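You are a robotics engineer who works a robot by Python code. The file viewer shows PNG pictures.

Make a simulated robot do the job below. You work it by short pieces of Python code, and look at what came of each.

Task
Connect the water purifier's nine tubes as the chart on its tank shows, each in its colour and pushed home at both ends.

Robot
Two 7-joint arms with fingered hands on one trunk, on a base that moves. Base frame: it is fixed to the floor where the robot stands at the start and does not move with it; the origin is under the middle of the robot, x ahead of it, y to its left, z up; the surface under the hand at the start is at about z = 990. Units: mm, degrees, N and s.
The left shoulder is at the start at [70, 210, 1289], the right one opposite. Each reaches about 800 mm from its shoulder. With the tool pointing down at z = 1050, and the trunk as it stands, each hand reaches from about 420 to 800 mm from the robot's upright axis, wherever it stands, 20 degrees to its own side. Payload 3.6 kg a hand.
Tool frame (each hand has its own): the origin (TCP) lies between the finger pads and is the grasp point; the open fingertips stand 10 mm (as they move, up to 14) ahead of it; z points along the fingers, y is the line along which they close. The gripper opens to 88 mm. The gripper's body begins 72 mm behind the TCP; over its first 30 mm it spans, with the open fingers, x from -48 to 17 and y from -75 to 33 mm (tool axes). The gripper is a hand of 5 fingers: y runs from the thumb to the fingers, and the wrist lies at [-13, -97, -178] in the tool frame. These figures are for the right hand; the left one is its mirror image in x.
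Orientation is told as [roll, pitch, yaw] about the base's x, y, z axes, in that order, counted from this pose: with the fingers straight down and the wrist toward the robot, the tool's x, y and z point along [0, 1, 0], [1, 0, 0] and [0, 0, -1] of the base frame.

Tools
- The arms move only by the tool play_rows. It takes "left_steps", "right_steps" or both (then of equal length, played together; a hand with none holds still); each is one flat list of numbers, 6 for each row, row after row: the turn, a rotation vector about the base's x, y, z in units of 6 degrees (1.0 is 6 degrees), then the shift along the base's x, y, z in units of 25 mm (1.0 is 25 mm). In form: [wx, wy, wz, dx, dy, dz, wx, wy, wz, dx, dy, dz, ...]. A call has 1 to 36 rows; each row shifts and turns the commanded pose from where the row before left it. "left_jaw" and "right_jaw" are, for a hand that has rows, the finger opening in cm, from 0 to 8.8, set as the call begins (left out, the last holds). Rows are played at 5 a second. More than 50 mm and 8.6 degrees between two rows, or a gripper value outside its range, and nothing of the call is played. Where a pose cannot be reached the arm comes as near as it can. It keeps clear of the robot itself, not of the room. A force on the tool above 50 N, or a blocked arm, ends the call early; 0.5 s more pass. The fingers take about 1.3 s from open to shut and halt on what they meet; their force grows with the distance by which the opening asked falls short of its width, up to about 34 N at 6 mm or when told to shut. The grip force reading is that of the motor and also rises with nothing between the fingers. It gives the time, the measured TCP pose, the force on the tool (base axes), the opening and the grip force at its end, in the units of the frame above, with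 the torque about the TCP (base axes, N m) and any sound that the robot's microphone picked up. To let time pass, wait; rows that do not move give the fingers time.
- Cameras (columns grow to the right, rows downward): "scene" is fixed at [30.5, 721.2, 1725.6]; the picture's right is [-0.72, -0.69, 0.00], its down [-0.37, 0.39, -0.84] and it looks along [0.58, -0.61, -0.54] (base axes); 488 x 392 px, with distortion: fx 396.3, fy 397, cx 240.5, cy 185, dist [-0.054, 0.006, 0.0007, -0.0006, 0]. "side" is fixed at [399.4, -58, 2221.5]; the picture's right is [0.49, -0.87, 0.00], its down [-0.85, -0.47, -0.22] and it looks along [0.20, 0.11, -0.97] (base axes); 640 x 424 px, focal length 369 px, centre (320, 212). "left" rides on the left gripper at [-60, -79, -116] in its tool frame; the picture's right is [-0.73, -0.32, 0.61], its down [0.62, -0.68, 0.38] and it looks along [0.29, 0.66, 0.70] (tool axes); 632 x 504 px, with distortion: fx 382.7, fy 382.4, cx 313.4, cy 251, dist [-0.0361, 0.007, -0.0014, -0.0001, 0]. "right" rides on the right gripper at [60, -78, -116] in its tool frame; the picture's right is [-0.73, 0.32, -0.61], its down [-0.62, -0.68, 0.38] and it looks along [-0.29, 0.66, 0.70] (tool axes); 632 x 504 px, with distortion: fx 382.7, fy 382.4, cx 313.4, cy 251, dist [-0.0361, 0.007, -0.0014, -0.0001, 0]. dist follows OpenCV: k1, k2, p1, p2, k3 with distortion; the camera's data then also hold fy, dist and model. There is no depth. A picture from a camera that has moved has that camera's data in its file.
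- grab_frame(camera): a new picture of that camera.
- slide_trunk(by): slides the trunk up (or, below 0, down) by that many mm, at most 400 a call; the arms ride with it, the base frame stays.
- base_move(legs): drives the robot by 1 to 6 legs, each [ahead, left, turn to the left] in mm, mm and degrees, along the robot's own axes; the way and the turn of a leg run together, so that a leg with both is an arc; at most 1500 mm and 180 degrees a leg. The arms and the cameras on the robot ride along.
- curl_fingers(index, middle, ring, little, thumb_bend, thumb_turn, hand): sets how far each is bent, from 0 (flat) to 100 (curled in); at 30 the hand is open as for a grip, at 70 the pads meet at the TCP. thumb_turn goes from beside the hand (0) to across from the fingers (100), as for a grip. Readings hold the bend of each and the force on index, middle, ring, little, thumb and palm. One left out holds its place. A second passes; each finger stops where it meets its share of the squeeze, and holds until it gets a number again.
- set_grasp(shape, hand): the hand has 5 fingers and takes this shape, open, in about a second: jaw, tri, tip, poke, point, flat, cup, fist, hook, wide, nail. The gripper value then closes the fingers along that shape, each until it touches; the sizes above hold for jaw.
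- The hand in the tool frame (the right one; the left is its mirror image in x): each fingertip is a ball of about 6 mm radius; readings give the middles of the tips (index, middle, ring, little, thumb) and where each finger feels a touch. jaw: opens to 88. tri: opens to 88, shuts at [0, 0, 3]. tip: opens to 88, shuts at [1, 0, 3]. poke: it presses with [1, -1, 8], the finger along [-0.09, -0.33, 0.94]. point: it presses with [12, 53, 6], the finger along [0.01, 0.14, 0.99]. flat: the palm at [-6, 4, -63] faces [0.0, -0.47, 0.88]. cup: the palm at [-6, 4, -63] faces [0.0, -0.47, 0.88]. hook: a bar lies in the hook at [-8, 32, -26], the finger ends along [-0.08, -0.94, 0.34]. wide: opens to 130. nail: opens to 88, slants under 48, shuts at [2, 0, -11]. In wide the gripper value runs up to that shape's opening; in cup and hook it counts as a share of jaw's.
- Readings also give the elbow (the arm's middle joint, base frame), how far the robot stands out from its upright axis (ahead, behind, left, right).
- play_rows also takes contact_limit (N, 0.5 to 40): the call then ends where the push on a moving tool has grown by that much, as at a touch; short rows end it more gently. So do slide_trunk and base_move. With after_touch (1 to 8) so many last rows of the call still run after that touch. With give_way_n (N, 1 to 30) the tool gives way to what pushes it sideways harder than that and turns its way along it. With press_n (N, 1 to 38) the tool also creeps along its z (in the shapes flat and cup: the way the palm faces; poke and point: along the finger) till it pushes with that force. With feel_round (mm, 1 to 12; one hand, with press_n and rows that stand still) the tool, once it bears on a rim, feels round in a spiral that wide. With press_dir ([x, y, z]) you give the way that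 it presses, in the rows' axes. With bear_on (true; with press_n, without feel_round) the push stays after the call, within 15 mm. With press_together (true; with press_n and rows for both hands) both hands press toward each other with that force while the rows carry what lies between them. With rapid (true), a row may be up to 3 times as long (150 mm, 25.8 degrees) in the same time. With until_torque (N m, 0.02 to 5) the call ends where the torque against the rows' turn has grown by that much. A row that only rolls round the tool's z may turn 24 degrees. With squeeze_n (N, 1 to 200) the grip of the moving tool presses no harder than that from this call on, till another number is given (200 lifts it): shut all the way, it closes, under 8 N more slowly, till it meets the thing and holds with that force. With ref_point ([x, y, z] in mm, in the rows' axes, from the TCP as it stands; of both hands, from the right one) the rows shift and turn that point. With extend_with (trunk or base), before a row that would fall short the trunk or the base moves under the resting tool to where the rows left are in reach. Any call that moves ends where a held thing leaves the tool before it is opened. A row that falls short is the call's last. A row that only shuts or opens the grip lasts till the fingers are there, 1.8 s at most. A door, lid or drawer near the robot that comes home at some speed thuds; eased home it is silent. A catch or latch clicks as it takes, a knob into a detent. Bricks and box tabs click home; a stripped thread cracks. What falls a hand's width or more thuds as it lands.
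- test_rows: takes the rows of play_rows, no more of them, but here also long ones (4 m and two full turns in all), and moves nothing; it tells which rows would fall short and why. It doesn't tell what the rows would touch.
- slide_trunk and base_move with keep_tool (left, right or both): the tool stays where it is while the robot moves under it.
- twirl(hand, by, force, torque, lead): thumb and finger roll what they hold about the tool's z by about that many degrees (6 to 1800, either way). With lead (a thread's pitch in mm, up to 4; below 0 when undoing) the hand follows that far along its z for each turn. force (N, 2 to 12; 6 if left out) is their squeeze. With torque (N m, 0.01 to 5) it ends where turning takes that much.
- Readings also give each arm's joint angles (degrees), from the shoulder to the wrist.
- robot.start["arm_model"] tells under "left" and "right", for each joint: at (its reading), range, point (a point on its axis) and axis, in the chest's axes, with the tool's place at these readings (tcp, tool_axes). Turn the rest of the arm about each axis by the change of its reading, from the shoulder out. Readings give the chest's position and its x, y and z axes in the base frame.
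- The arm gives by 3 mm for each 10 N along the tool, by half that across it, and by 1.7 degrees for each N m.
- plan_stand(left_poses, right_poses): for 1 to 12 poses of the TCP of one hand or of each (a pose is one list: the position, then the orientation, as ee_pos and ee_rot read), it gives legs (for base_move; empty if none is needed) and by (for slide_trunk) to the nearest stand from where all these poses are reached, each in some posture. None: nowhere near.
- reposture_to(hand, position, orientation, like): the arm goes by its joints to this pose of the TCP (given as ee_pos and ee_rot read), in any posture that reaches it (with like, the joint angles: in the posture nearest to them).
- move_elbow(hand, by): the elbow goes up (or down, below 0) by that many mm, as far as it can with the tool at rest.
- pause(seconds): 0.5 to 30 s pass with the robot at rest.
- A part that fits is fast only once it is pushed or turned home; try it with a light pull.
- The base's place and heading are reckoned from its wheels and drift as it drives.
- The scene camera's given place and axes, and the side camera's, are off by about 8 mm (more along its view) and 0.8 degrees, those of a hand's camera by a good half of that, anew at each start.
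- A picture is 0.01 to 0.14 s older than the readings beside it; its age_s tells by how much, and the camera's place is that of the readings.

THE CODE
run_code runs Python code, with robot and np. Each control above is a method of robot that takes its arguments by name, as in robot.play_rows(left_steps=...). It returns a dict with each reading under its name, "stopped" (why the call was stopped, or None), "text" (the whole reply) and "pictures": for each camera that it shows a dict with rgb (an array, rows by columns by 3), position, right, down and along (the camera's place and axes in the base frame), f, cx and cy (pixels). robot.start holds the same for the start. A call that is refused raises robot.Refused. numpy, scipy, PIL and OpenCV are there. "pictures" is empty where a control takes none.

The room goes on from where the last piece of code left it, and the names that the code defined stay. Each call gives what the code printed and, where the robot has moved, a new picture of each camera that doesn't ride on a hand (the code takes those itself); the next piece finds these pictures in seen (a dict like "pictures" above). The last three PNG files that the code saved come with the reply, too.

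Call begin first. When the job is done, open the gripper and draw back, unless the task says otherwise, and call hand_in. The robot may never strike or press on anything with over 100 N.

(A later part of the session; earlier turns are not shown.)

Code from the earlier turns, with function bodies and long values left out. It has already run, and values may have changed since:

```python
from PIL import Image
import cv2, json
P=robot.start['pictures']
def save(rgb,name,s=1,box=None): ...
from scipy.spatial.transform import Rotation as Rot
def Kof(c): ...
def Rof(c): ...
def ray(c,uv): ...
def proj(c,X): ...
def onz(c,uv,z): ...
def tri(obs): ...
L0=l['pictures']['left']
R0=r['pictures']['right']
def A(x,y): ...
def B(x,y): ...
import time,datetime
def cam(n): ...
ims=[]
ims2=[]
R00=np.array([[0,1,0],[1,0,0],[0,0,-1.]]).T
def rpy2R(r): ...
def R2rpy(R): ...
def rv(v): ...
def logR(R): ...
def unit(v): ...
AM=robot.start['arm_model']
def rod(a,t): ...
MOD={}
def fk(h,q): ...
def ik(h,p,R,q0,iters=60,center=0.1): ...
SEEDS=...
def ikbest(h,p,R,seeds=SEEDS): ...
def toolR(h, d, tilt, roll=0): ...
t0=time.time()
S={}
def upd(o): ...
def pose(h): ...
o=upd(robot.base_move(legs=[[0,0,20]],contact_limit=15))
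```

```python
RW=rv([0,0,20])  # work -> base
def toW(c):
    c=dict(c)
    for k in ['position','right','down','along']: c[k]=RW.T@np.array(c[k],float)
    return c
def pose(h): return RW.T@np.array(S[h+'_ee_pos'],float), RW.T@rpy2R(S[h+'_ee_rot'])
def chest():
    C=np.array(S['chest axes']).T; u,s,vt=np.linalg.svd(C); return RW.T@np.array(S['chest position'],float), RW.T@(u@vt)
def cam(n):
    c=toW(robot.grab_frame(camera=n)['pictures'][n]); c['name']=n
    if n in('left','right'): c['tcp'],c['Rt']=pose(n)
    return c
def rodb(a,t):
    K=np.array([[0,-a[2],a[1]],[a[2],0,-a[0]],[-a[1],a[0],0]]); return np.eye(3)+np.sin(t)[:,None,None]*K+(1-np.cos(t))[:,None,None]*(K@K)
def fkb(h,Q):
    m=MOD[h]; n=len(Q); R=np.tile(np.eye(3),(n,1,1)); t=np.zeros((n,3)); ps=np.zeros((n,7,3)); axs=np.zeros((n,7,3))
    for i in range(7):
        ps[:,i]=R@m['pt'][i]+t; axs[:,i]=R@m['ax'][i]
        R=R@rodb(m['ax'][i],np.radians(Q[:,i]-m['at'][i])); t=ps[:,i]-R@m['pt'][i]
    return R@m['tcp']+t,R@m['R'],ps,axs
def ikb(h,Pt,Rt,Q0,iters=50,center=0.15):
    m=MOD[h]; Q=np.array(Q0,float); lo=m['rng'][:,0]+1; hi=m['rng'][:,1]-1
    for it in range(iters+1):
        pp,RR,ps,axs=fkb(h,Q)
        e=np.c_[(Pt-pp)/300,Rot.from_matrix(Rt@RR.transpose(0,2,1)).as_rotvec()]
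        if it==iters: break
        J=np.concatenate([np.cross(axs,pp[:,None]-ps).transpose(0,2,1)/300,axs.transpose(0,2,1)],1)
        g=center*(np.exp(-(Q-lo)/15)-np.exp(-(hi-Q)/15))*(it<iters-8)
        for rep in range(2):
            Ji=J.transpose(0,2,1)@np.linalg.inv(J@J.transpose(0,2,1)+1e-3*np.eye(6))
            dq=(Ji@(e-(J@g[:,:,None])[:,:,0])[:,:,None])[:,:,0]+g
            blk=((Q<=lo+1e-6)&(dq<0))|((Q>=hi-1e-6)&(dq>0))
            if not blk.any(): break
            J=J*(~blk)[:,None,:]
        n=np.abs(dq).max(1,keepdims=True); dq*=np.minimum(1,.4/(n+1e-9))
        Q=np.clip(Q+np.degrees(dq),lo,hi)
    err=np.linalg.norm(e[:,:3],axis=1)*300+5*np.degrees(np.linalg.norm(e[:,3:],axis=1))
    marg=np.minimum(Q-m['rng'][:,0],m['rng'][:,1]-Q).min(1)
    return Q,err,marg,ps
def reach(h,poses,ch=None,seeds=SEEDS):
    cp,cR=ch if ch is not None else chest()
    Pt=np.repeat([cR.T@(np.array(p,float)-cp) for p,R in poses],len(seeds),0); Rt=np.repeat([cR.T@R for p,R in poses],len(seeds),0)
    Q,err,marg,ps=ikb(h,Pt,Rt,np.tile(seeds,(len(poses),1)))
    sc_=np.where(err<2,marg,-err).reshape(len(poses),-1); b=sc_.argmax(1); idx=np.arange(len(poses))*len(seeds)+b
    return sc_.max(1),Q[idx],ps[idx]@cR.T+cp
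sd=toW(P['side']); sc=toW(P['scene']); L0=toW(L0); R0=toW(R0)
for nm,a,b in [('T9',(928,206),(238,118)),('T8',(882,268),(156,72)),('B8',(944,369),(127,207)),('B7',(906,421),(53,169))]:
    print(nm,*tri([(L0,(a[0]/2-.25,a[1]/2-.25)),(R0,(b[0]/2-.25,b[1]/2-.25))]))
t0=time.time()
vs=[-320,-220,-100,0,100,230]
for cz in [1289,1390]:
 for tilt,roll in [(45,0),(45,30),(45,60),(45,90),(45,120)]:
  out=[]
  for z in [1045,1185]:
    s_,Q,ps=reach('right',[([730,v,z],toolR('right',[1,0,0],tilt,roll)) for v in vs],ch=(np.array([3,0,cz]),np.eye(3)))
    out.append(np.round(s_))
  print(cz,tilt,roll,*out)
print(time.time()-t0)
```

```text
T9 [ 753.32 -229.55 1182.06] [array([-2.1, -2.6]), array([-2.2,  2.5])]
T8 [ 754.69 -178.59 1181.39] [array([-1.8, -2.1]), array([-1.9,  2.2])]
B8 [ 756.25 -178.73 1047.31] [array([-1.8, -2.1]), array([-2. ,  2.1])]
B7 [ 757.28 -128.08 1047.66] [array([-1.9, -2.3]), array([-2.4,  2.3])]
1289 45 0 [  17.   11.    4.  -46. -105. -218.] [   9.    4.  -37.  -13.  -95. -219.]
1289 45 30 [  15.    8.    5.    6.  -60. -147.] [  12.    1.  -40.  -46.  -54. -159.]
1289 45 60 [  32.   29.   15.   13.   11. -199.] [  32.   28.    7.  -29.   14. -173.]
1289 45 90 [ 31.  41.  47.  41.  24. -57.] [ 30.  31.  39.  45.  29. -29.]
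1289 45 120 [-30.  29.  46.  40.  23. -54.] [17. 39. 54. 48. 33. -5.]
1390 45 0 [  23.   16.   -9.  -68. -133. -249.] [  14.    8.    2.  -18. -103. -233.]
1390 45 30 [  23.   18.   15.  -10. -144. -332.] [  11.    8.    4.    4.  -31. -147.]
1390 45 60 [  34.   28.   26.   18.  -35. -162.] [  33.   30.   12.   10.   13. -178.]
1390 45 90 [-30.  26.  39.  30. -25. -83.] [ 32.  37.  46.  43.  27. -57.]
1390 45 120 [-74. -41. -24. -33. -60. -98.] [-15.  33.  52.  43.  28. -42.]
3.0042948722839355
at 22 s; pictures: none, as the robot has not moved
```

```python
def mkrows(p0,R0_,p1,R1,step=30,rstep=7,nmin=1):
    d=np.array(p1,float)-p0; w=logR(R1@R0_.T)
    n=int(max(nmin,np.ceil(np.linalg.norm(d)/step),np.ceil(np.linalg.norm(w)/rstep)))
    return [list(np.r_[RW@w/n/6,RW@d/n/25]) for _ in range(n)]
def flat(rows): return [float(x) for r in rows for x in r]
def play(h,rows,jaw=None,**kw):
    for i in range(0,len(rows),36):
        a={h+'_steps':flat(rows[i:i+36])}
        if jaw is not None: a[h+'_jaw']=jaw
        o=upd(robot.play_rows(**a,**kw))
        if o['stopped']: break
    return o
def test(h,rows):
    return robot.test_rows(**{h+'_steps':flat(rows)})
def st(h):
    p,R=pose(h); print(h,'p',p,'q',np.round(S[h+'_joint angles']),'elb',RW.T@np.array(S[h+'_elbow']),'F',RW.T@np.array(S[h+'_wrist_force']),'open',S[h+'_opening'],'grip',S[h+'_grasp_force'])
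def go(h,p,R=None,jaw=None,step=30,rstep=7,quiet=False,**kw):
    p0,R0_=pose(h)
    if R is None: R=R0_
    o=play(h,mkrows(p0,R0_,p,R,step,rstep),jaw,**kw)
    p1,R1=pose(h); e=p1-np.array(p); er=logR(R1@R.T)
    if not quiet or np.linalg.norm(e)>3 or np.linalg.norm(er)>2: print('go',h,'err',e,'rot',er,'q',np.round(S[h+'_joint angles']))
    return o
def repost(h,p,R,like=None):
    a=dict(hand=h,position=[float(x) for x in RW@np.array(p,float)],orientation=[float(x) for x in R2rpy(RW@R)])
    if like is not None: a['like']=[float(x) for x in like]
    o=upd(robot.reposture_to(**a)); st(h); return o
st('left');st('right')
Rt=toolR('right',[1,0,0],45,90)
p0,R0_=pose('right'); 
print(reach('right',[([520,-150,1250],Rt)]))
t=test('right',mkrows(p0,R0_,[520,-150,1250],Rt)); print(t)
```

```text
left p [ 454.7   225.06 1463.1 ] q [ -8. 141.  44.  93. 124. -76.  36.] elb [ 127.26  382.97 1534.8 ] F [-0.22 -0.03  0.5 ] open 84.0 grip 0.0
right p [ 447.87 -220.58 1477.6 ] q [ -8. 142.  45.  91. 125. -79.  36.] elb [ 124.75 -381.47 1539.2 ] F [ 0.34 -0.23  0.  ] open 88.0 grip 0.0
(array([18.35]), array([[ 75.78,  68.35, -61.83, 125.65, -97.02,  53.25,  13.99]]), array([[[  70.51, -141.48, 1288.91],
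        [  70.47, -209.38, 1288.92],
        [ 103.39, -294.89, 1280.6 ],
        [ 206.63, -485.05, 1268.71],
        [ 280.03, -426.45, 1295.2 ],
        [ 385.3 , -266.85, 1346.8 ],
        [ 416.42, -235.76, 1313.72]]]))
{'stopped': None, 'text': 'every row is in reach\nright fingertips at the last pose, as now bent (base frame): [[538.0, 37.0, 1203.0], [514.0, 3.0, 1255.0], [499.0, 2.0, 1258.0], [489.0, 1.0, 1259.0], [538.0, 36.0, 1302.0]]', 'every row is in reach': '', 'right fingertips at the last pose, as now bent (base frame)': [[538.0, 37.0, 1203.0], [514.0, 3.0, 1255.0], [499.0, 2.0, 1258.0], [489.0, 1.0, 1259.0], [538.0, 36.0, 1302.0]], 'pictures': {}}
at 22 s; pictures: scene, side
```

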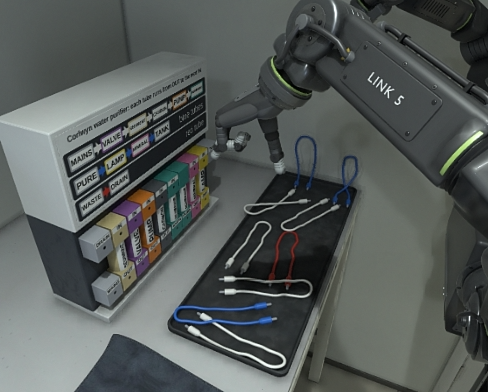

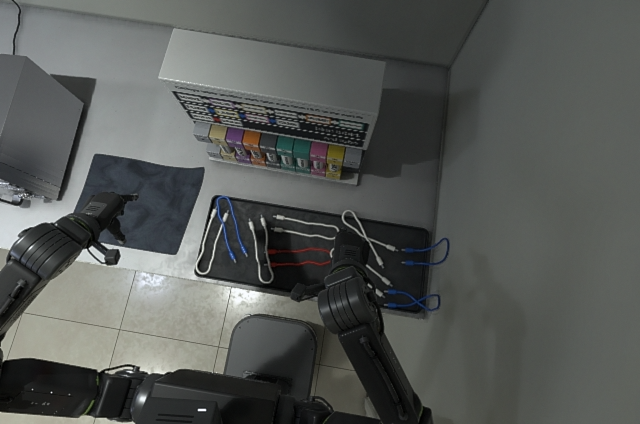

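```python
o=upd(robot.base_move(legs=[[0,110,0]],contact_limit=15))
print(S['robot x, y, heading'],chest())
st('left');st('right')
a=cam('left');b=cam('right')
save(np.hstack([a['rgb'],b['rgb']]),'a.png',1.4)
```

```text
[-33.1, 100.6, 19.7] (array([   1.42,  108.56, 1289.8 ]), array([[ 1.,  0.,  0.],
       [-0.,  1., -0.],
       [-0.,  0.,  1.]]))
left p [ 457.26  332.99 1463.9 ] q [ -8. 141.  44.  93. 124. -76.  36.] elb [ 132.91  497.33 1535.9 ] F [-0.47  0.17  0.2 ] open 84.0 grip 0.0
right p [ 445.84 -113.   1478.6 ] q [ -8. 142.  45.  91. 125. -79.  36.] elb [ 125.72 -273.28 1541.9 ] F [-0.4   0.36  0.8 ] open 88.0 grip 0.0
at 25 s; pictures: scene, side, a.png
```

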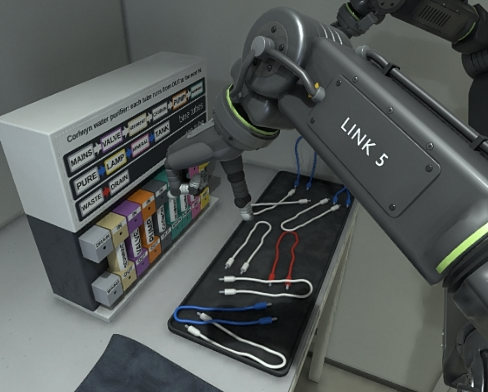

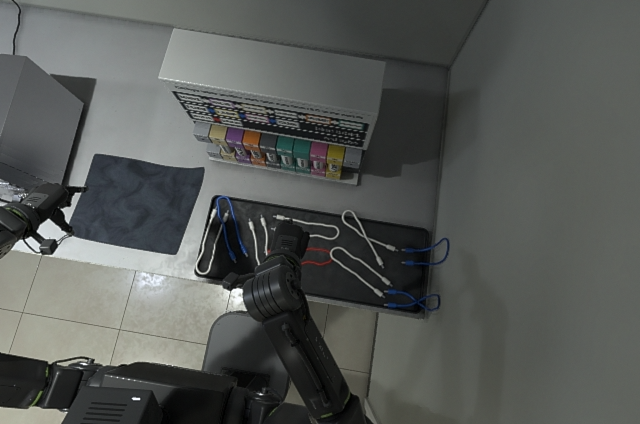

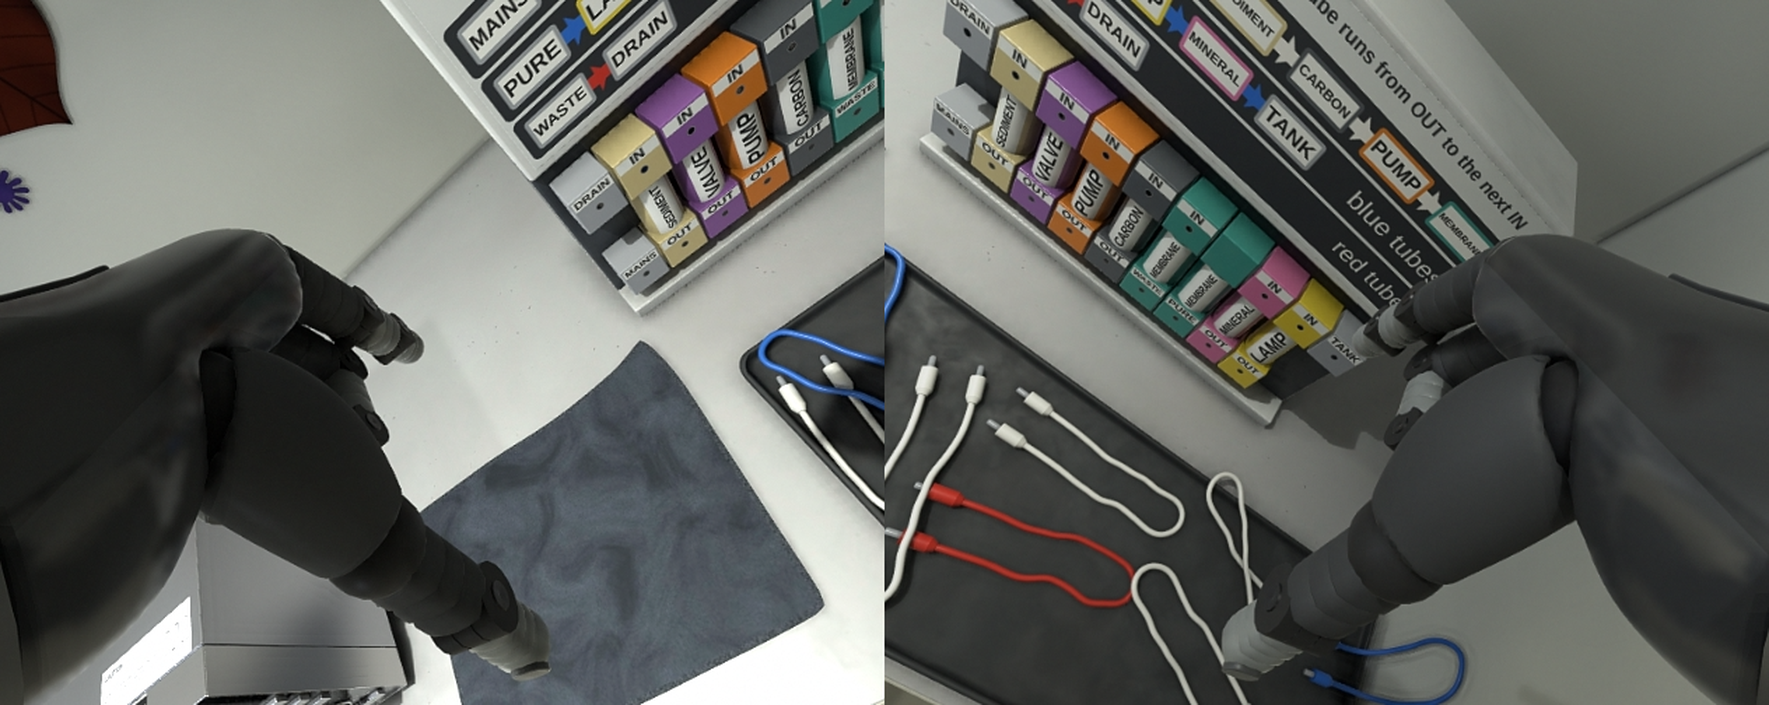

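```python
CAL=[a,b]
CAM0={}
for c in (a,b):
    CAM0[c['name']]=(c['Rt'].T@(c['position']-c['tcp']), c['Rt'].T@Rof(c)); print(CAM0[c['name']])
def lookpose(h,cpos,target,spin,uv=(200,200)):
    # camera at cpos, target seen at pixel uv (mirrored for left); spin 0 = picture upright
    t,Rc=CAM0[h]
    u=uv[0] if h=='right' else 627-uv[0]
    al=unit(np.array(target,float)-cpos); ri=unit(np.cross(al,[0,0,1.]) if abs(al[2])<.98 else np.cross(al,[1,0,0.])); dn=np.cross(al,ri)
    C=rv(al*(spin if h=='right' else -spin))@np.array([ri,dn,al]).T
    d=unit([(u-313.4)/382.7,(uv[1]-251)/382.4,1]); ax=np.cross(d,[0,0,1.]); 
    C=C@rv(unit(ax)*np.degrees(np.arccos(d[2])))
    R=C@Rc.T
    return np.array(cpos,float)-R@t,R
for cp,tg in [([470,-150,1330],[755,-50,1110]),([470,50,1300],[755,50,1110]),([520,-200,1250],[755,-20,1110]),([500,150,1300],[755,50,1110])]:
    ps_=[lookpose('right',cp,tg,s) for s in range(-60,121,30)]
    s_,Q,E=reach('right',ps_)
    print(cp,np.round(s_),[int(p[2]) for p,R in ps_],[int(p[0]) for p,R in ps_])
```

```text
(array([ -61.91,  -79.19, -114.96]), array([[-0.73,  0.62,  0.29],
       [-0.32, -0.68,  0.66],
       [ 0.61,  0.38,  0.7 ]]))
(array([  58.73,  -77.53, -114.86]), array([[-0.73, -0.62, -0.29],
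       [ 0.32, -0.68,  0.66],
       [-0.61,  0.38,  0.7 ]]))
[470, -150, 1330] [21. 30. 28. 26. 19. 15. 15.] [1257, 1232, 1211, 1200, 1202, 1217, 1239] [600, 582, 562, 545, 536, 537, 549]
[470, 50, 1300] [18. 15. 12.  4. 15. 14. 15.] [1232, 1206, 1185, 1173, 1176, 1190, 1214] [590, 573, 559, 551, 552, 562, 578]
[520, -200, 1250] [41. 38. 36. 36. 44. 35. 30.] [1201, 1172, 1149, 1137, 1139, 1155, 1181] [658, 646, 627, 605, 587, 577, 578]
[500, 150, 1300] [12. 11.  7. 11. 10.  8.  8.] [1230, 1204, 1183, 1172, 1174, 1189, 1212] [589, 573, 566, 569, 582, 601, 621]
at 25 s; pictures: none, as the robot has not moved
```

```python
def safe_go(h,p,R=None,**kw):
    p0,R0_=pose(h)
    if R is None: R=R0_
    rows=mkrows(p0,R0_,p,R,kw.get('step',30),kw.get('rstep',7))
    if len(rows)>36: rows=mkrows(p0,R0_,p,R,45,8.4)
    t=test(h,rows[:36])
    if 'every row is in reach' not in t['text']:
        print('NOT REACHABLE',t['text']); return None
    return go(h,p,R,**kw)
ims=[]
for cp,tg,sp in [([470,-150,1330],[755,-50,1110],-30),([520,-200,1290],[755,-20,1110],30),([500,-50,1330],[755,0,1110],90)]:
    p,R=lookpose('right',cp,tg,sp)
    if safe_go('right',p,R,jaw=3.0) is None: break
    upd(robot.pause(seconds=0.5)); c=cam('right'); CAL.append(c); ims.append(c['rgb']); st('right')
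    print(c['Rt'].T@(c['position']-c['tcp']))
save(np.hstack(ims),'a.png')
```

```text
go right err [-2.63 -0.29  0.4 ] rot [0.13 0.12 0.08] q [-34. 122.  33. 104.  97. -28.  32.]
right p [ 579.67 -171.29 1233.4 ] q [-34. 122.  33. 104.  97. -28.  32.] elb [ 188.2  -352.74 1421.6 ] F [0.21 0.56 0.1 ] open 28.8 grip 0.1
[  60.    -74.26 -116.13]
go right err [ 1.53 -0.84 -2.06] rot [-0.29 -0.05 -0.01] q [-63. 115.  51.  94. 137. -22.  28.]
right p [ 597.15 -156.9  1165.3 ] q [-63. 115.  51.  94. 137. -22.  28.] elb [ 209.52 -371.36 1337.1 ] F [-0.41 -1.13 -1.  ] open 28.8 grip 0.2
[  60.47  -77.68 -114.54]
NOT REACHABLE right hand would fall short: row 7, 8, 9, 10, 11, 12 (row 7: joint 2, 5 at its end (1 is at the shoulder); short by 9.0 mm and 3.0 degrees; another posture of the arm reaches the last pose; with extend_with the robot looks for a place from which the rows are in reach)
right fingertips at the last pose, as now bent (base frame): [[542.0, 200.0, 1196.0], [504.0, 175.0, 1219.0], [489.0, 176.0, 1215.0], [479.0, 174.0, 1211.0], [522.0, 218.0, 1229.0]]
at 31 s; pictures: scene, side, a.png
```

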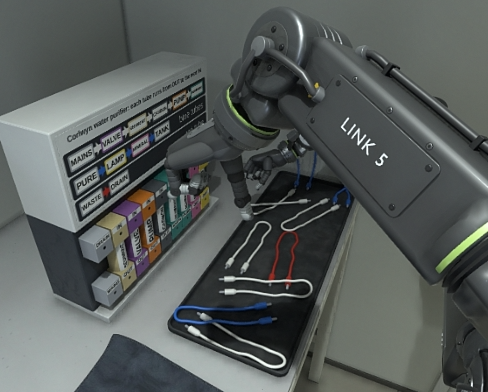

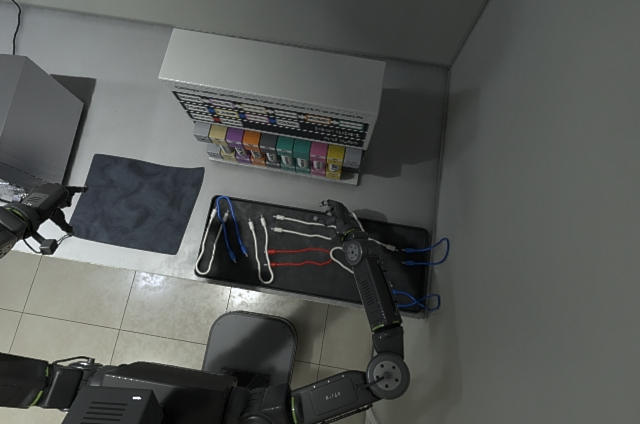

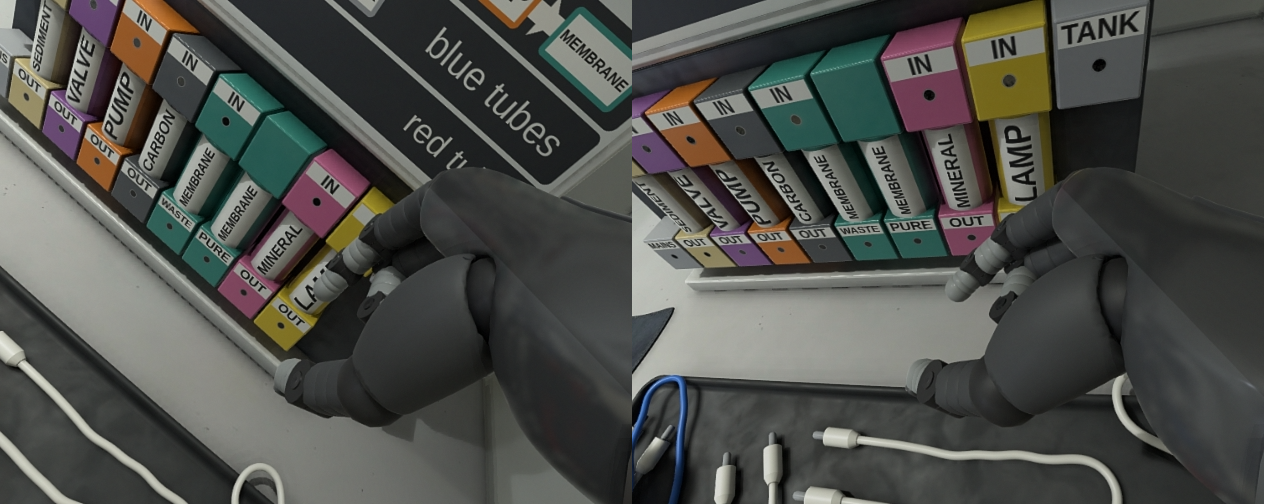

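```python
def allsol(h,p,R,ch=None,n=40):
    rng=np.random.default_rng(0); m=MOD[h]
    Q0=rng.uniform(m['rng'][:,0]*.7,m['rng'][:,1]*.7,(n,7)); Q0[:,0]=rng.uniform(0,110,n); Q0[:,1]=rng.uniform(10,80,n); Q0[:,3]=80;Q0[:,2]=rng.uniform(-90,30,n)
    cp,cR=ch if ch is not None else chest()
    Q,err,marg,ps=ikb(h,np.tile(cR.T@(np.array(p,float)-cp),(n,1)),np.tile(cR.T@R,(n,1,1)),Q0,80)
    out=[]
    for i in np.argsort(-marg):
        if err[i]<2 and all(np.abs(Q[i]-q).max()>40 for q,_,_ in out): out.append((Q[i],marg[i],cR@ps[i,3]+cp))
    return out
for nm,p,R in [('ins90',[740,0,1047],toolR('right',[1,0,0],45,90)),('ins40',[740,0,1047],toolR('right',[1,0,0],45,40))]+[('pick%d'%y,[520,-50,1005],toolR('right',[np.cos(np.radians(y)),np.sin(np.radians(y)),0],40,0)) for y in range(-90,270,45)]:
    print(nm)
    for q,m,e in allsol('right',p,R)[:3]: print('   ',np.round(q),round(m),np.round(e))
```

```text
ins90
    [ 75.  29. -89.  57. -68.  28. -36.] 52 [ 343. -225. 1214.]
    [ 53.  18. -35.  57.  67. -52. 143.] 29 [ 320. -182. 1127.]
    [ 74.  29. -87.  57. 109. -29. 144.] 28 [ 342. -225. 1210.]
ins40
    [  91.   16. -112.   58. -111.   53.   -5.] 28 [ 373. -159. 1282.]
    [ 67.  14. -61.  58.  33. -72. 158.] 9 [ 356. -153. 1184.]
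    [ 52.  -6. -11.  58.  -8. -78. 131.] 3 [ 329.  -63. 1126.]
pick-90
pick-45
pick0
    [ 110.    6. -146.  110. -115.   80.   33.] 1 [ 367. -119. 1373.]
    [ 110.    6. -146.  110.   65.  -80. -147.] 1 [ 367. -119. 1373.]
pick45
    [ 53.  53. -79. 124.   9. -75. 138.] 6 [ 238. -331. 1168.]
    [  4.   8. -11. 124.  -7. -76.  72.] 5 [ 120. -137.  987.]
pick90
    [ 26.  52. -37. 110.  59. -44.  51.] 34 [ 178. -333. 1117.]
    [  29.   55.  -42.  110. -120.   41. -127.] 34 [ 183. -342. 1132.]
    [  72.   63.  -97.  110. -127.   21. -101.] 34 [ 224. -363. 1234.]
pick135
    [  86.   47. -114.   77.  -25.   48.  141.] 31 [ 297. -309. 1261.]
    [ 68.  49. -84.  77. 131. -56. -26.] 25 [ 278. -315. 1207.]
pick180
pick225
at 31 s; pictures: none, as the robot has not moved
```

```python
pR=np.array([660,-80,1170]);RR=toolR('right',[1,0,0],45,55)
for q,m,e in allsol('right',pR,RR)[:3]: print('   ',np.round(q),round(m),np.round(e))
ps_=[lookpose('left',[560,170,1420],[600,-110,1230],s) for s in range(-90,121,30)]
s_,Q,E=reach('left',ps_)
for i in range(len(ps_)): print(-90+30*i,round(s_[i]),np.round(Q[i]),np.round(ps_[i][0]))
```

```text
[ 108.   45. -112.   92. -100.   53.   -3.] 28 [ 297. -300. 1353.]
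    [-56. 143.  45.  92. -88.  38.  -2.] 4 [ 295. -272. 1414.]
    [ 84.  46. -76.  92.  66. -70. 171.] 1 [ 302. -304. 1271.]
-90 18 [ 121.    6. -111.   43.  -15.   63.   77.] [ 627.   39. 1378.]
-60 9 [ 114.    2. -103.   28.  -23.   72.  104.] [ 639.   58. 1353.]
-30 9 [ 112.    5. -107.   30.  -20.   72.  129.] [ 634.   75. 1326.]
0 18 [ 115.   13. -118.   46.   -9.   63.  154.] [ 614.   88. 1303.]
30 19 [101.  24. -87.  63. 135. -62.  20.] [ 584.   92. 1291.]
60 26 [101.  32. -89.  78. 135. -55.  55.] [ 552.   86. 1292.]
90 30 [101.  36. -87.  90. -50.  51. -86.] [ 526.   73. 1307.]
120 31 [ 126.   33. -116.   96.  -19.   36.  -71.] [ 514.   54. 1332.]
at 31 s; pictures: none, as the robot has not moved
```

```python
p,R=pose('right')
safe_go('right',[540,-170,1300],R)
Rr=toolR('right',[1,0,0],45,90)
sol=allsol('right',[550,-150,1300],Rr)
for q,m,e in sol[:4]: print('   ',np.round(q),round(m),np.round(e))
q=[s for s in sol if s[0][4]<0 and s[0][1]<90][0][0]
repost('right',[550,-150,1300],Rr,like=q)
Rl=toolR('left',[1,0,0],45,90)
sol=allsol('left',[550,330,1350],Rl)
for q,m,e in sol[:4]: print('   ',np.round(q),round(m),np.round(e))
q=[s for s in sol if s[0][4]<0 and s[0][1]<90][0][0]
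repost('left',[550,330,1350],Rl,like=q)
```

```text
go right err [0.38 2.16 1.5 ] rot [0. 0. 0.] q [-34. 107.  44. 102. 126. -41.  47.]
    [-26. 111.  34. 108. -50.  39. -26.] 36 [ 147. -383. 1390.]
    [ 116.   77. -100.  108.  -66.   51.  -16.] 30 [ 161. -394. 1327.]
    [ 81.  75. -59. 108. -75.  60. -12.] 21 [ 174. -392. 1287.]
    [ 96.  77. -77. 108. 109. -55. 166.] 6 [ 168. -394. 1306.]
code13:8: UserWarning: Gimbal lock detected. Setting third angle to zero since it is not possible to uniquely determine all angles.
  repost('right',[550,-150,1300],Rr,like=q)
right p [ 548.47 -150.89 1300.7 ] q [115.  77. -99. 109. -66.  51. -16.] elb [ 158.99 -393.83 1327.3 ] F [0.2  0.25 0.3 ] open 28.8 grip 0.0
    [-26. 116.  40. 108. -50.  42. -18.] 31 [ 159.  585. 1418.]
    [ 123.   71. -101.  108.  -67.   54.   -7.] 27 [ 182.  599. 1356.]
    [157. -12. 144. 108. -97. -73.  68.] 3 [ 212.  269. 1559.]
    [ 157.  -12.  144.  108.   83.   73. -112.] 3 [ 211.  270. 1560.]
code13:13: UserWarning: Gimbal lock detected. Setting third angle to zero since it is not possible to uniquely determine all angles.
  repost('left',[550,330,1350],Rl,like=q)
left p [ 550.62  329.55 1349.8 ] q [120.  71. -96. 108. -68.  55.  -7.] elb [ 184.29  601.65 1350.3 ] F [ 0.23 -0.83 -0.1 ] open 84.0 grip 0.0
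at 42 s; pictures: scene, side
```

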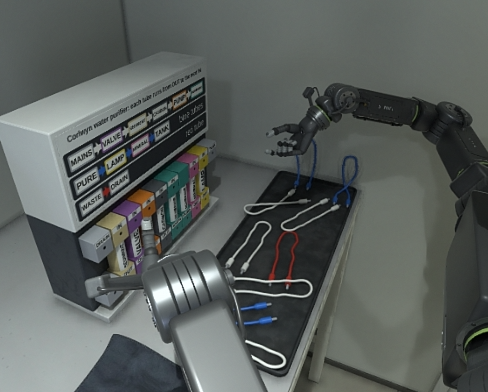

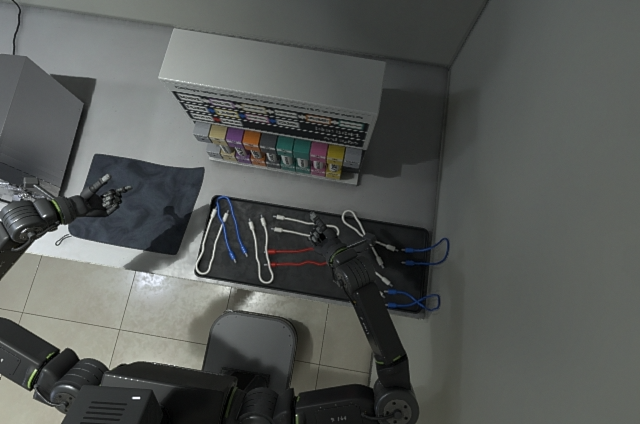

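```python
import warnings; warnings.filterwarnings('ignore')
safe_go('right',pR,RR,jaw=1.4)
p,R=lookpose('left',[560,170,1420],[610,-110,1225],60)
safe_go('left',p,R,jaw=3.0)
upd(robot.pause(seconds=0.5))
a=cam('left');b=cam('right');CAL+= [a,b]
st('left');st('right')
def draw(c,pts,s=2,box=None,col=(255,0,0),lines=False,im=None,r=3):
    if im is None:
        im=Image.fromarray(np.asarray(c['rgb']).astype(np.uint8))
        if box: im=im.crop(box)
        im=np.array(im.resize((int(im.width*s),int(im.height*s)),Image.BICUBIC))
    if pts is not None and len(pts):
        uv=proj(c,pts); o=np.array(box[:2]) if box else 0; uv=(uv-o+.5)*s-.5
        if lines: cv2.polylines(im,[np.round(uv).astype(np.int32)],False,col,1,cv2.LINE_AA)
        else:
            for x in uv:
                if np.abs(x).max()<1e4: cv2.circle(im,(int(round(x[0])),int(round(x[1]))),r,col,1,cv2.LINE_AA)
    return im
p,R=pose('right')
im=draw(a,p+np.array(S['right_fingertips']+[[60,-78,-116],[-13,-97,-178]])@R.T,2.5)
save(im,'a.png'); save(b['rgb'],'b.png',1.5)
```

```text
go right err [ 0.18 -1.09  1.2 ] rot [-0.1  -0.29  0.09] q [ 110.   45. -114.   93. -100.   52.   -3.]
go left err [ 1.47 -0.16 -0.3 ] rot [-0.08 -0.27 -0.15] q [  96.   32.  -80.   80.  -55.   57. -118.]
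left p [ 556.14   86.83 1291.1 ] q [  96.   32.  -80.   80.  -56.   57. -118.] elb [ 342.87  460.18 1319.4 ] F [ 0.4  -0.36 -0.5 ] open 32.0 grip 0.0
right p [ 662.16  -82.66 1171.6 ] q [ 110.   45. -114.   93. -100.   52.   -3.] elb [ 294.37 -300.5  1363.  ] F [0.16 0.15 0.5 ] open 12.8 grip 0.0
at 48 s; pictures: scene, side, a.png, b.png
```

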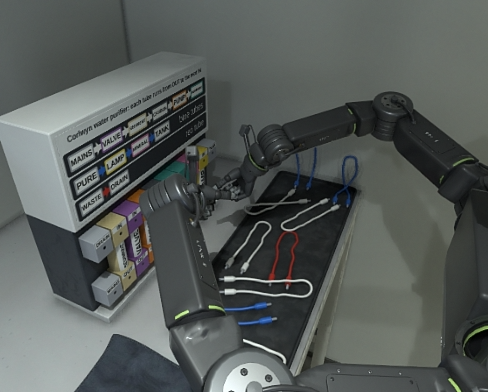

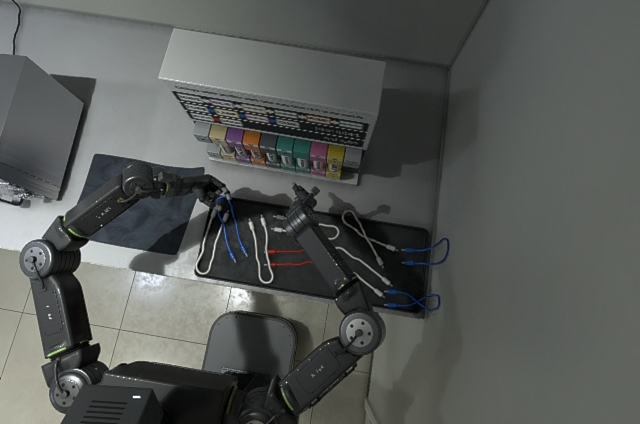

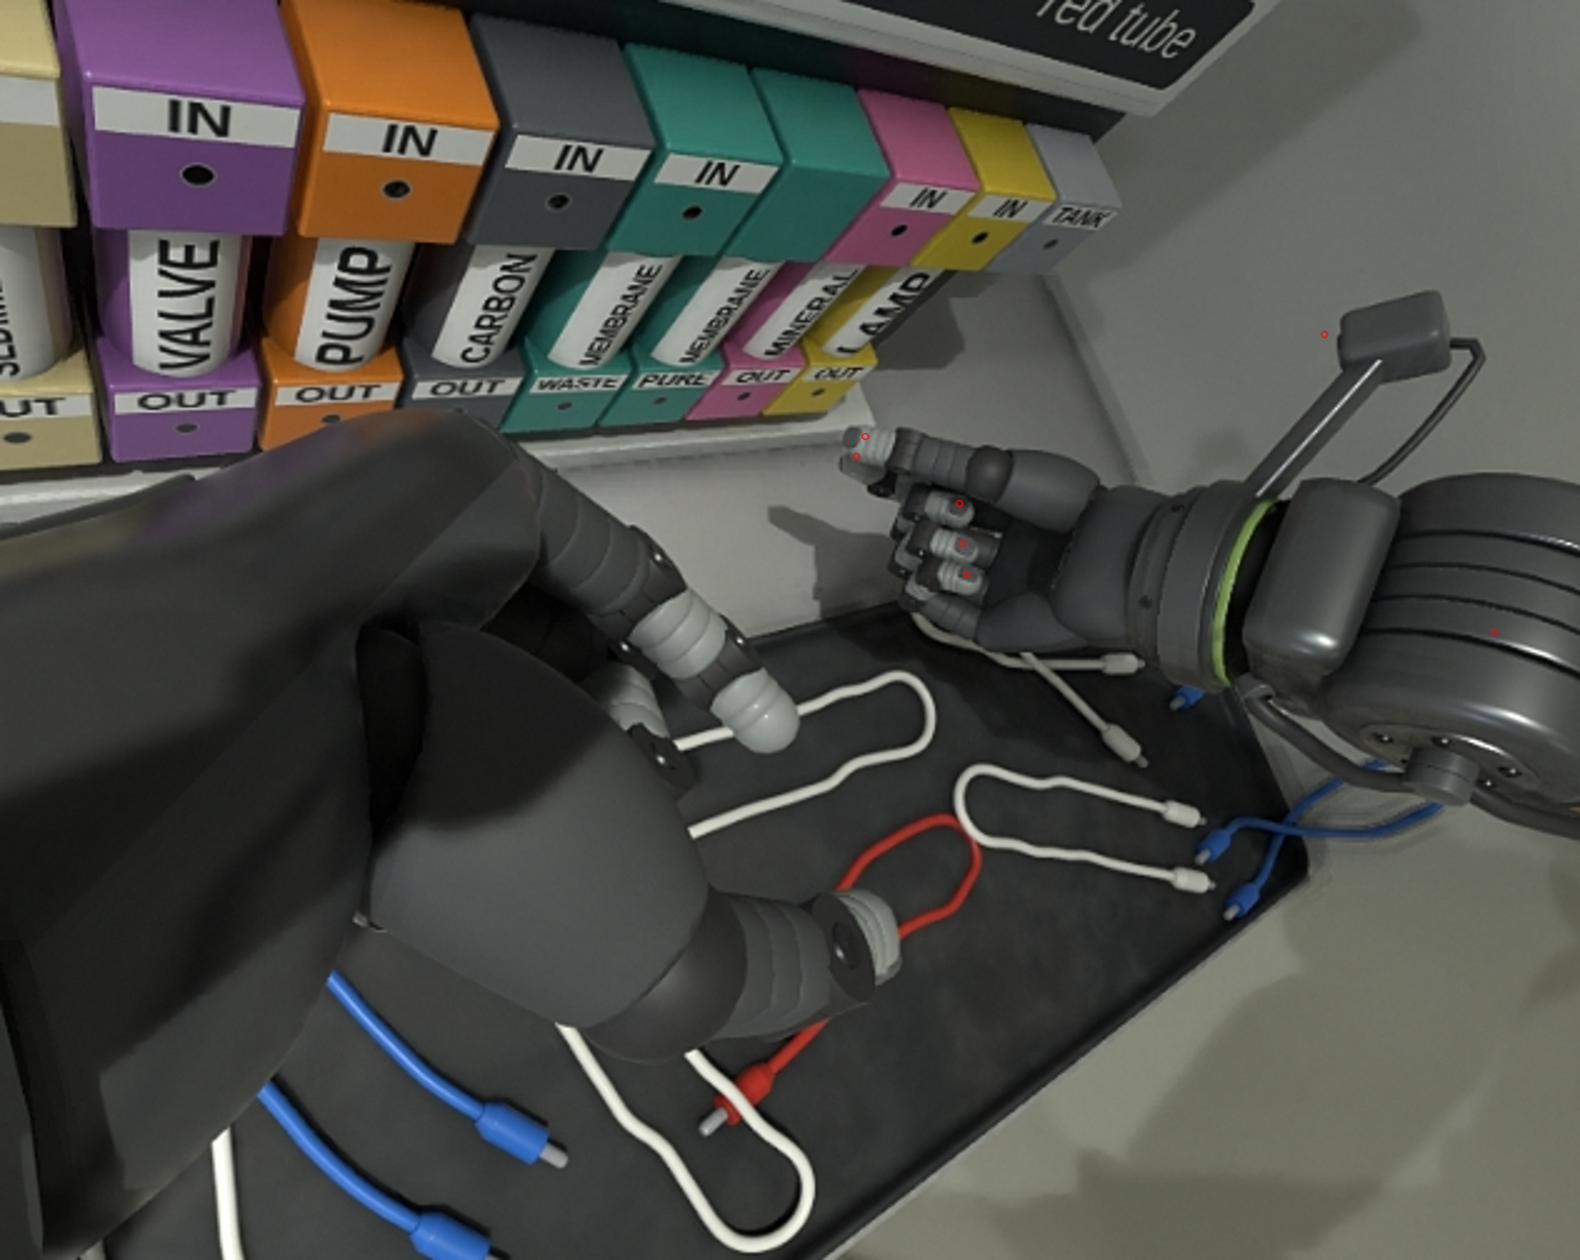

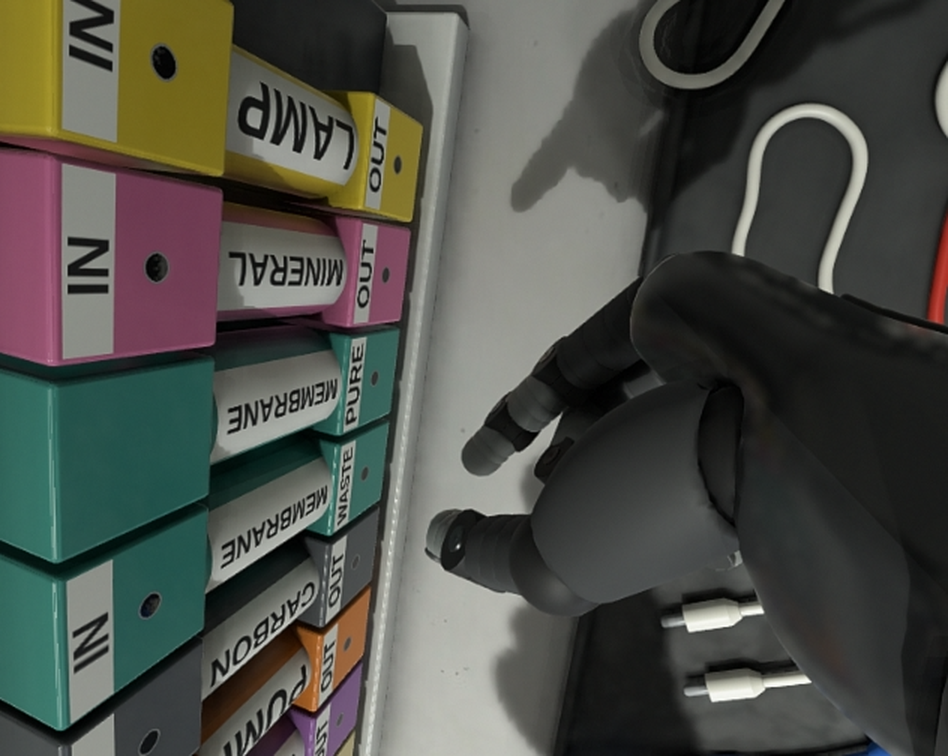

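```python
p,R=pose('right')
box=(320,150,480,290)
im=draw(a,p+np.array(S['right_fingertips'])@R.T,8,box)
for th,col in [(30,(0,255,0)),(40,(255,255,0)),(50,(255,0,255))]:
    t=np.radians(th); d=np.array([np.cos(t),0,np.sin(t)]); dn=np.array([-np.sin(t),0,np.cos(t)])
    for y in [10,35]:
        im=draw(a,p+np.array([[0,y,3]+7*dn+d*k for k in (10,-100)])@R.T,8,box,col,True,im)
save(im,'a.png')
print(S['right_bend'],S['right_fingertips'])
o=upd(robot.curl_fingers(middle=100,ring=100,little=100,hand='right'))
print(o['text'])
a2=cam('left')
im=draw(a2,p+np.array(S['right_fingertips'])@R.T,8,box)
save(im,'b.png')
```

```text
[63.0, 93.0, 95.0, 96.0, 64.0, 100.0] [[-0.1, 13.1, 3.6], [-7.0, -3.0, -39.3], [-21.3, -6.1, -45.9], [-31.7, -7.3, -51.4], [-0.9, -13.7, 1.4]]
time: 50.0
left_ee_pos: [492.8, 272.0, 1291.2]
left_ee_rot: [-66.0, 27.5, 0.8]
left_wrist_force: [1.0, 0.4, -0.2]
left_mean force: [0.07, -0.06, 0.11]
left_moment: [0.0, -0.01, 0.03]
left_opening: 32.0
left_grasp_force: 0.1
left_shape: tip
left_bend: [56.0, 93.0, 95.0, 96.0, 55.0, 100.0]
left_finger forces: [0.1, 0.0, 0.1, 0.0, 0.1, 0.0]
left_fingertips: [[0.0, 21.2, 2.7], [6.6, -1.6, -40.1], [21.1, -6.1, -45.9], [31.8, -6.7, -52.4], [0.0, -22.4, 1.6]]
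left_joint angles: [95.6, 32.4, -80.0, 80.5, -55.5, 57.1, -118.0]
left_elbow: [164.8, 549.7, 1319.4]
right_ee_pos: [649.3, 149.5, 1170.0]
right_ee_rot: [45.6, 55.0, -69.6]
right_wrist_force: [-0.6, 0.2, -0.8]
right_mean force: [-0.03, -0.16, -0.09]
right_moment: [-0.01, -0.02, -0.01]
right_opening: 11.5
right_grasp_force: 0.1
right_shape: fingers
right_bend: [62.0, 100.0, 100.0, 100.0, 64.0, 100.0]
right_finger forces: [0.0, 0.1, 0.1, 0.0, 0.0, 0.0]
right_fingertips: [[-0.1, 13.1, 3.6], [-8.0, -5.4, -47.9], [-20.9, -7.9, -52.8], [-29.9, -8.5, -55.7], [-0.9, -13.7, 1.4]]
right_joint angles: [110.0, 45.1, -113.5, 93.2, -99.8, 51.6, -2.6]
right_elbow: [379.4, -181.7, 1363.0]
trunk travel left (down, up): [-825.0, 115.0]
robot x, y, heading: [-33.0, 100.6, 19.7]
stands out: [674.0, 267.0, 422.0, 485.0]
chest position: [-33.5, 102.8, 1291.7]
chest axes: [[0.9404, 0.3401, -0.0035], [-0.3401, 0.9404, 0.0004], [0.0034, 0.0008, 1.0]]
at 50 s; pictures: scene, side, a.png, b.png
```

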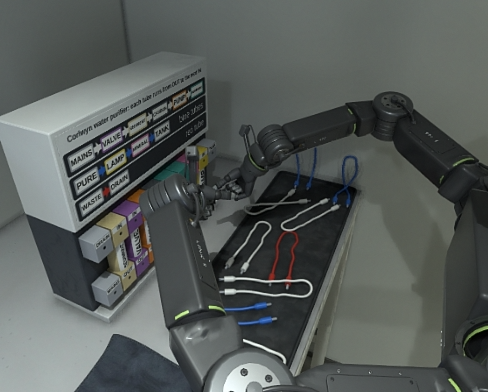

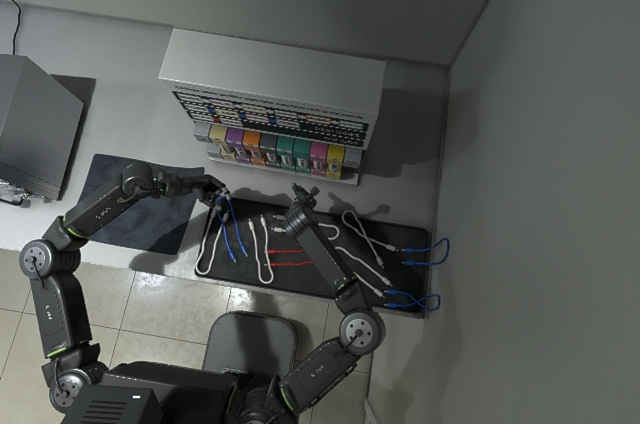

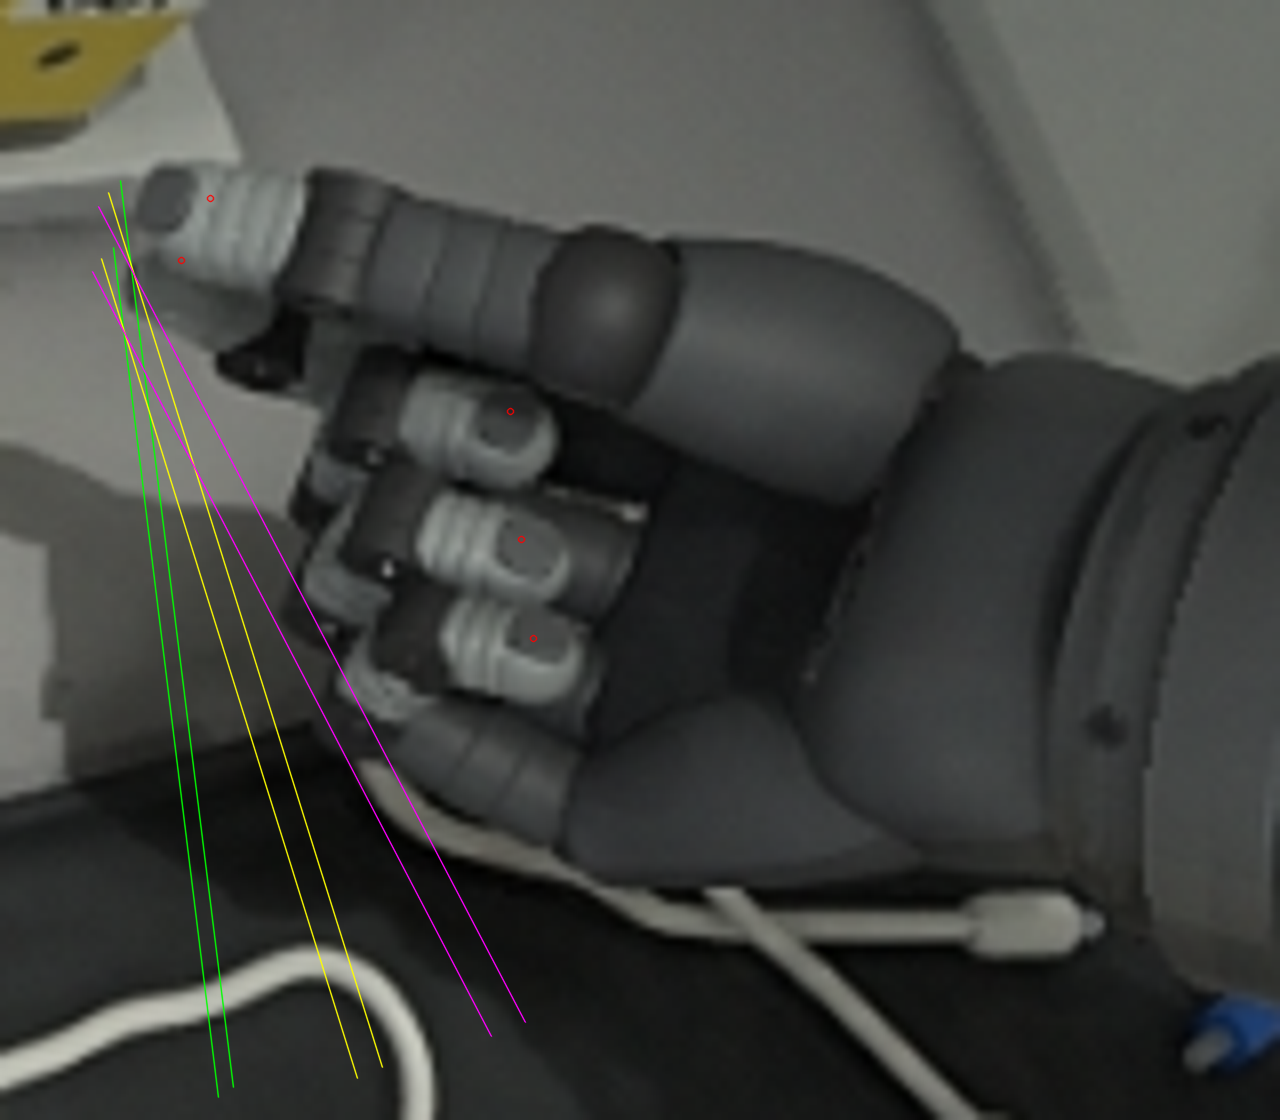

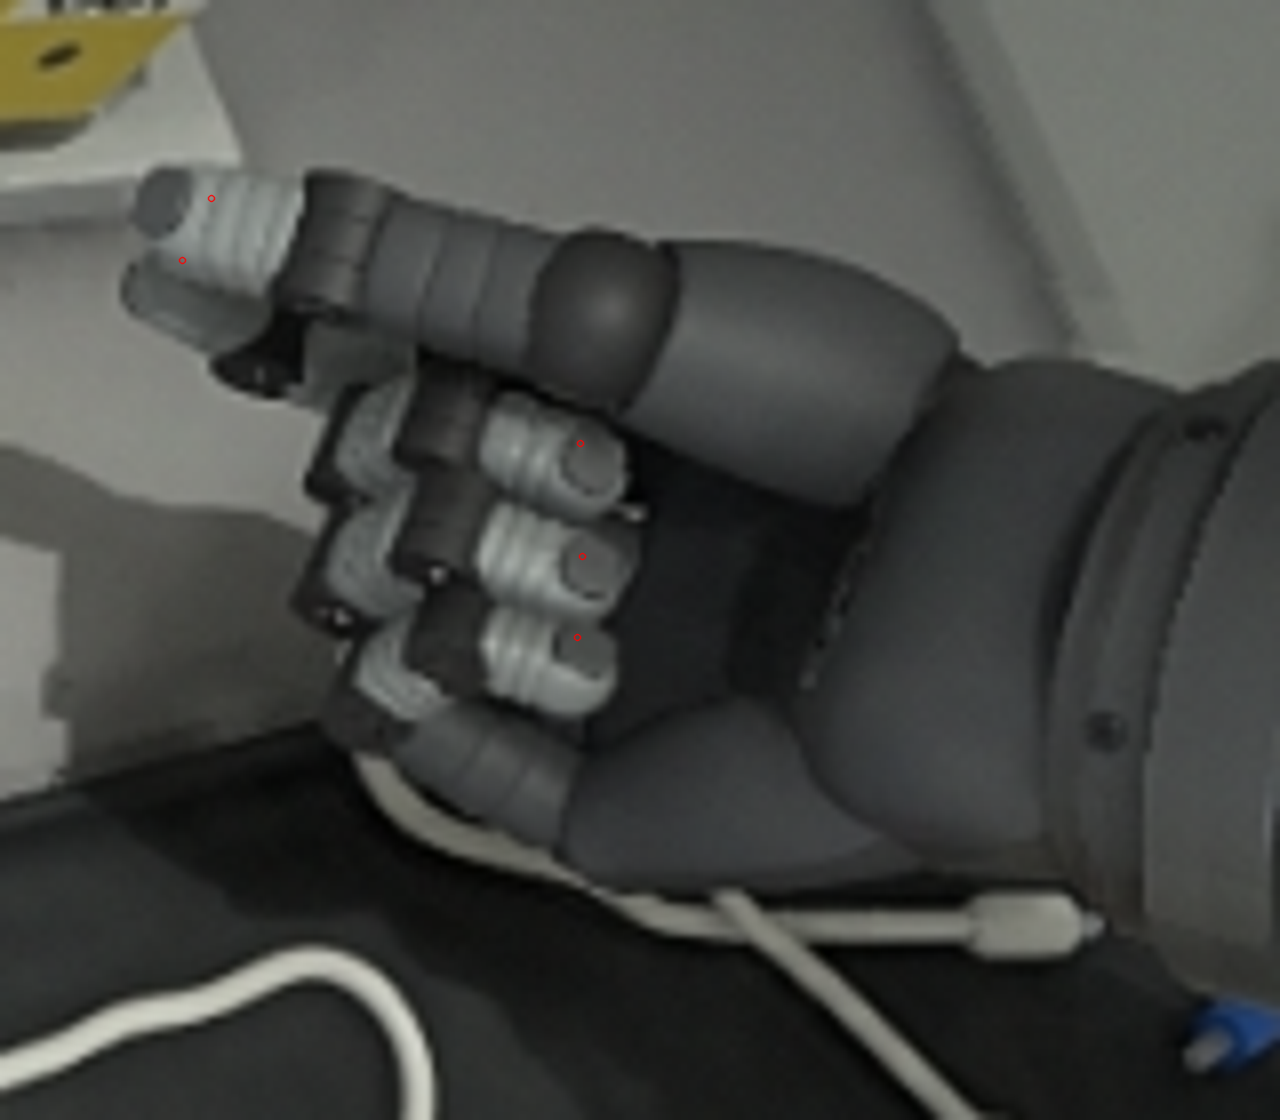

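```python
o=upd(robot.set_grasp(shape='tip',hand='right'))
def snap(h):
    upd(robot.pause(seconds=0.5)); c=cam(h); c['q']=np.array(S[h+'_joint angles']); c['chest']=chest(); return c
# left hand to its own side first
safe_go('left',[600,380,1250],toolR('left',[1,0,0],45,90))
ims=[]
for p,tl,ro,yaw in [([650,-100,1150],40,100,0),([650,30,1120],40,90,0),([620,-60,1200],60,100,-10),([600,-120,1180],40,70,-25),([660,100,1180],40,75,0),([640,-170,1120],50,60,-10)]:
    R=rv([0,0,yaw])@toolR('right',[1,0,0],tl,ro)
    if safe_go('right',p,R,jaw=1.4) is None: continue
    c=snap('right'); c['cmd']=(np.array(p,float),R); CAL.append(c); ims.append(c['rgb'])
while len(ims)<6: ims.append(ims[0]*0)
save(np.vstack([np.hstack(ims[:3]),np.hstack(ims[3:6])]),'a.png')
```

```text
go left err [-1.09 -0.24  0.8 ] rot [-0.14  0.27  0.1 ] q [104.  72. -96. 100. -65.  46. -25.]
go right err [-1.4  -0.92 -0.1 ] rot [-0.1   0.17  0.42] q [ 80.  59. -88.  85. -49.  34. -47.]
go right err [ 1.17 -1.07  1.9 ] rot [ 0.13 -0.27 -0.2 ] q [  98.   41. -115.   92.  -80.   17.   -5.]
go right err [-3.29  1.87 -0.6 ] rot [-0.1 -0.   0.6] q [ 104.   58. -108.  115. -132.   35.   66.]
go right err [ 2.4  -1.14  1.2 ] rot [-0.01 -0.03 -0.39] q [ 116.   58. -117.  112. -110.   53.   32.]
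go right err [ 0.2  -0.93  0.2 ] rot [ 0.4   0.1  -0.01] q [ 105.   28. -108.   87.  -92.   39.    9.]
go right err [-0.01 -0.47 -0.7 ] rot [-0.09  0.07  0.29] q [ 110.   56. -122.  100. -114.   44.   16.]
at 71 s; pictures: scene, side, a.png
```

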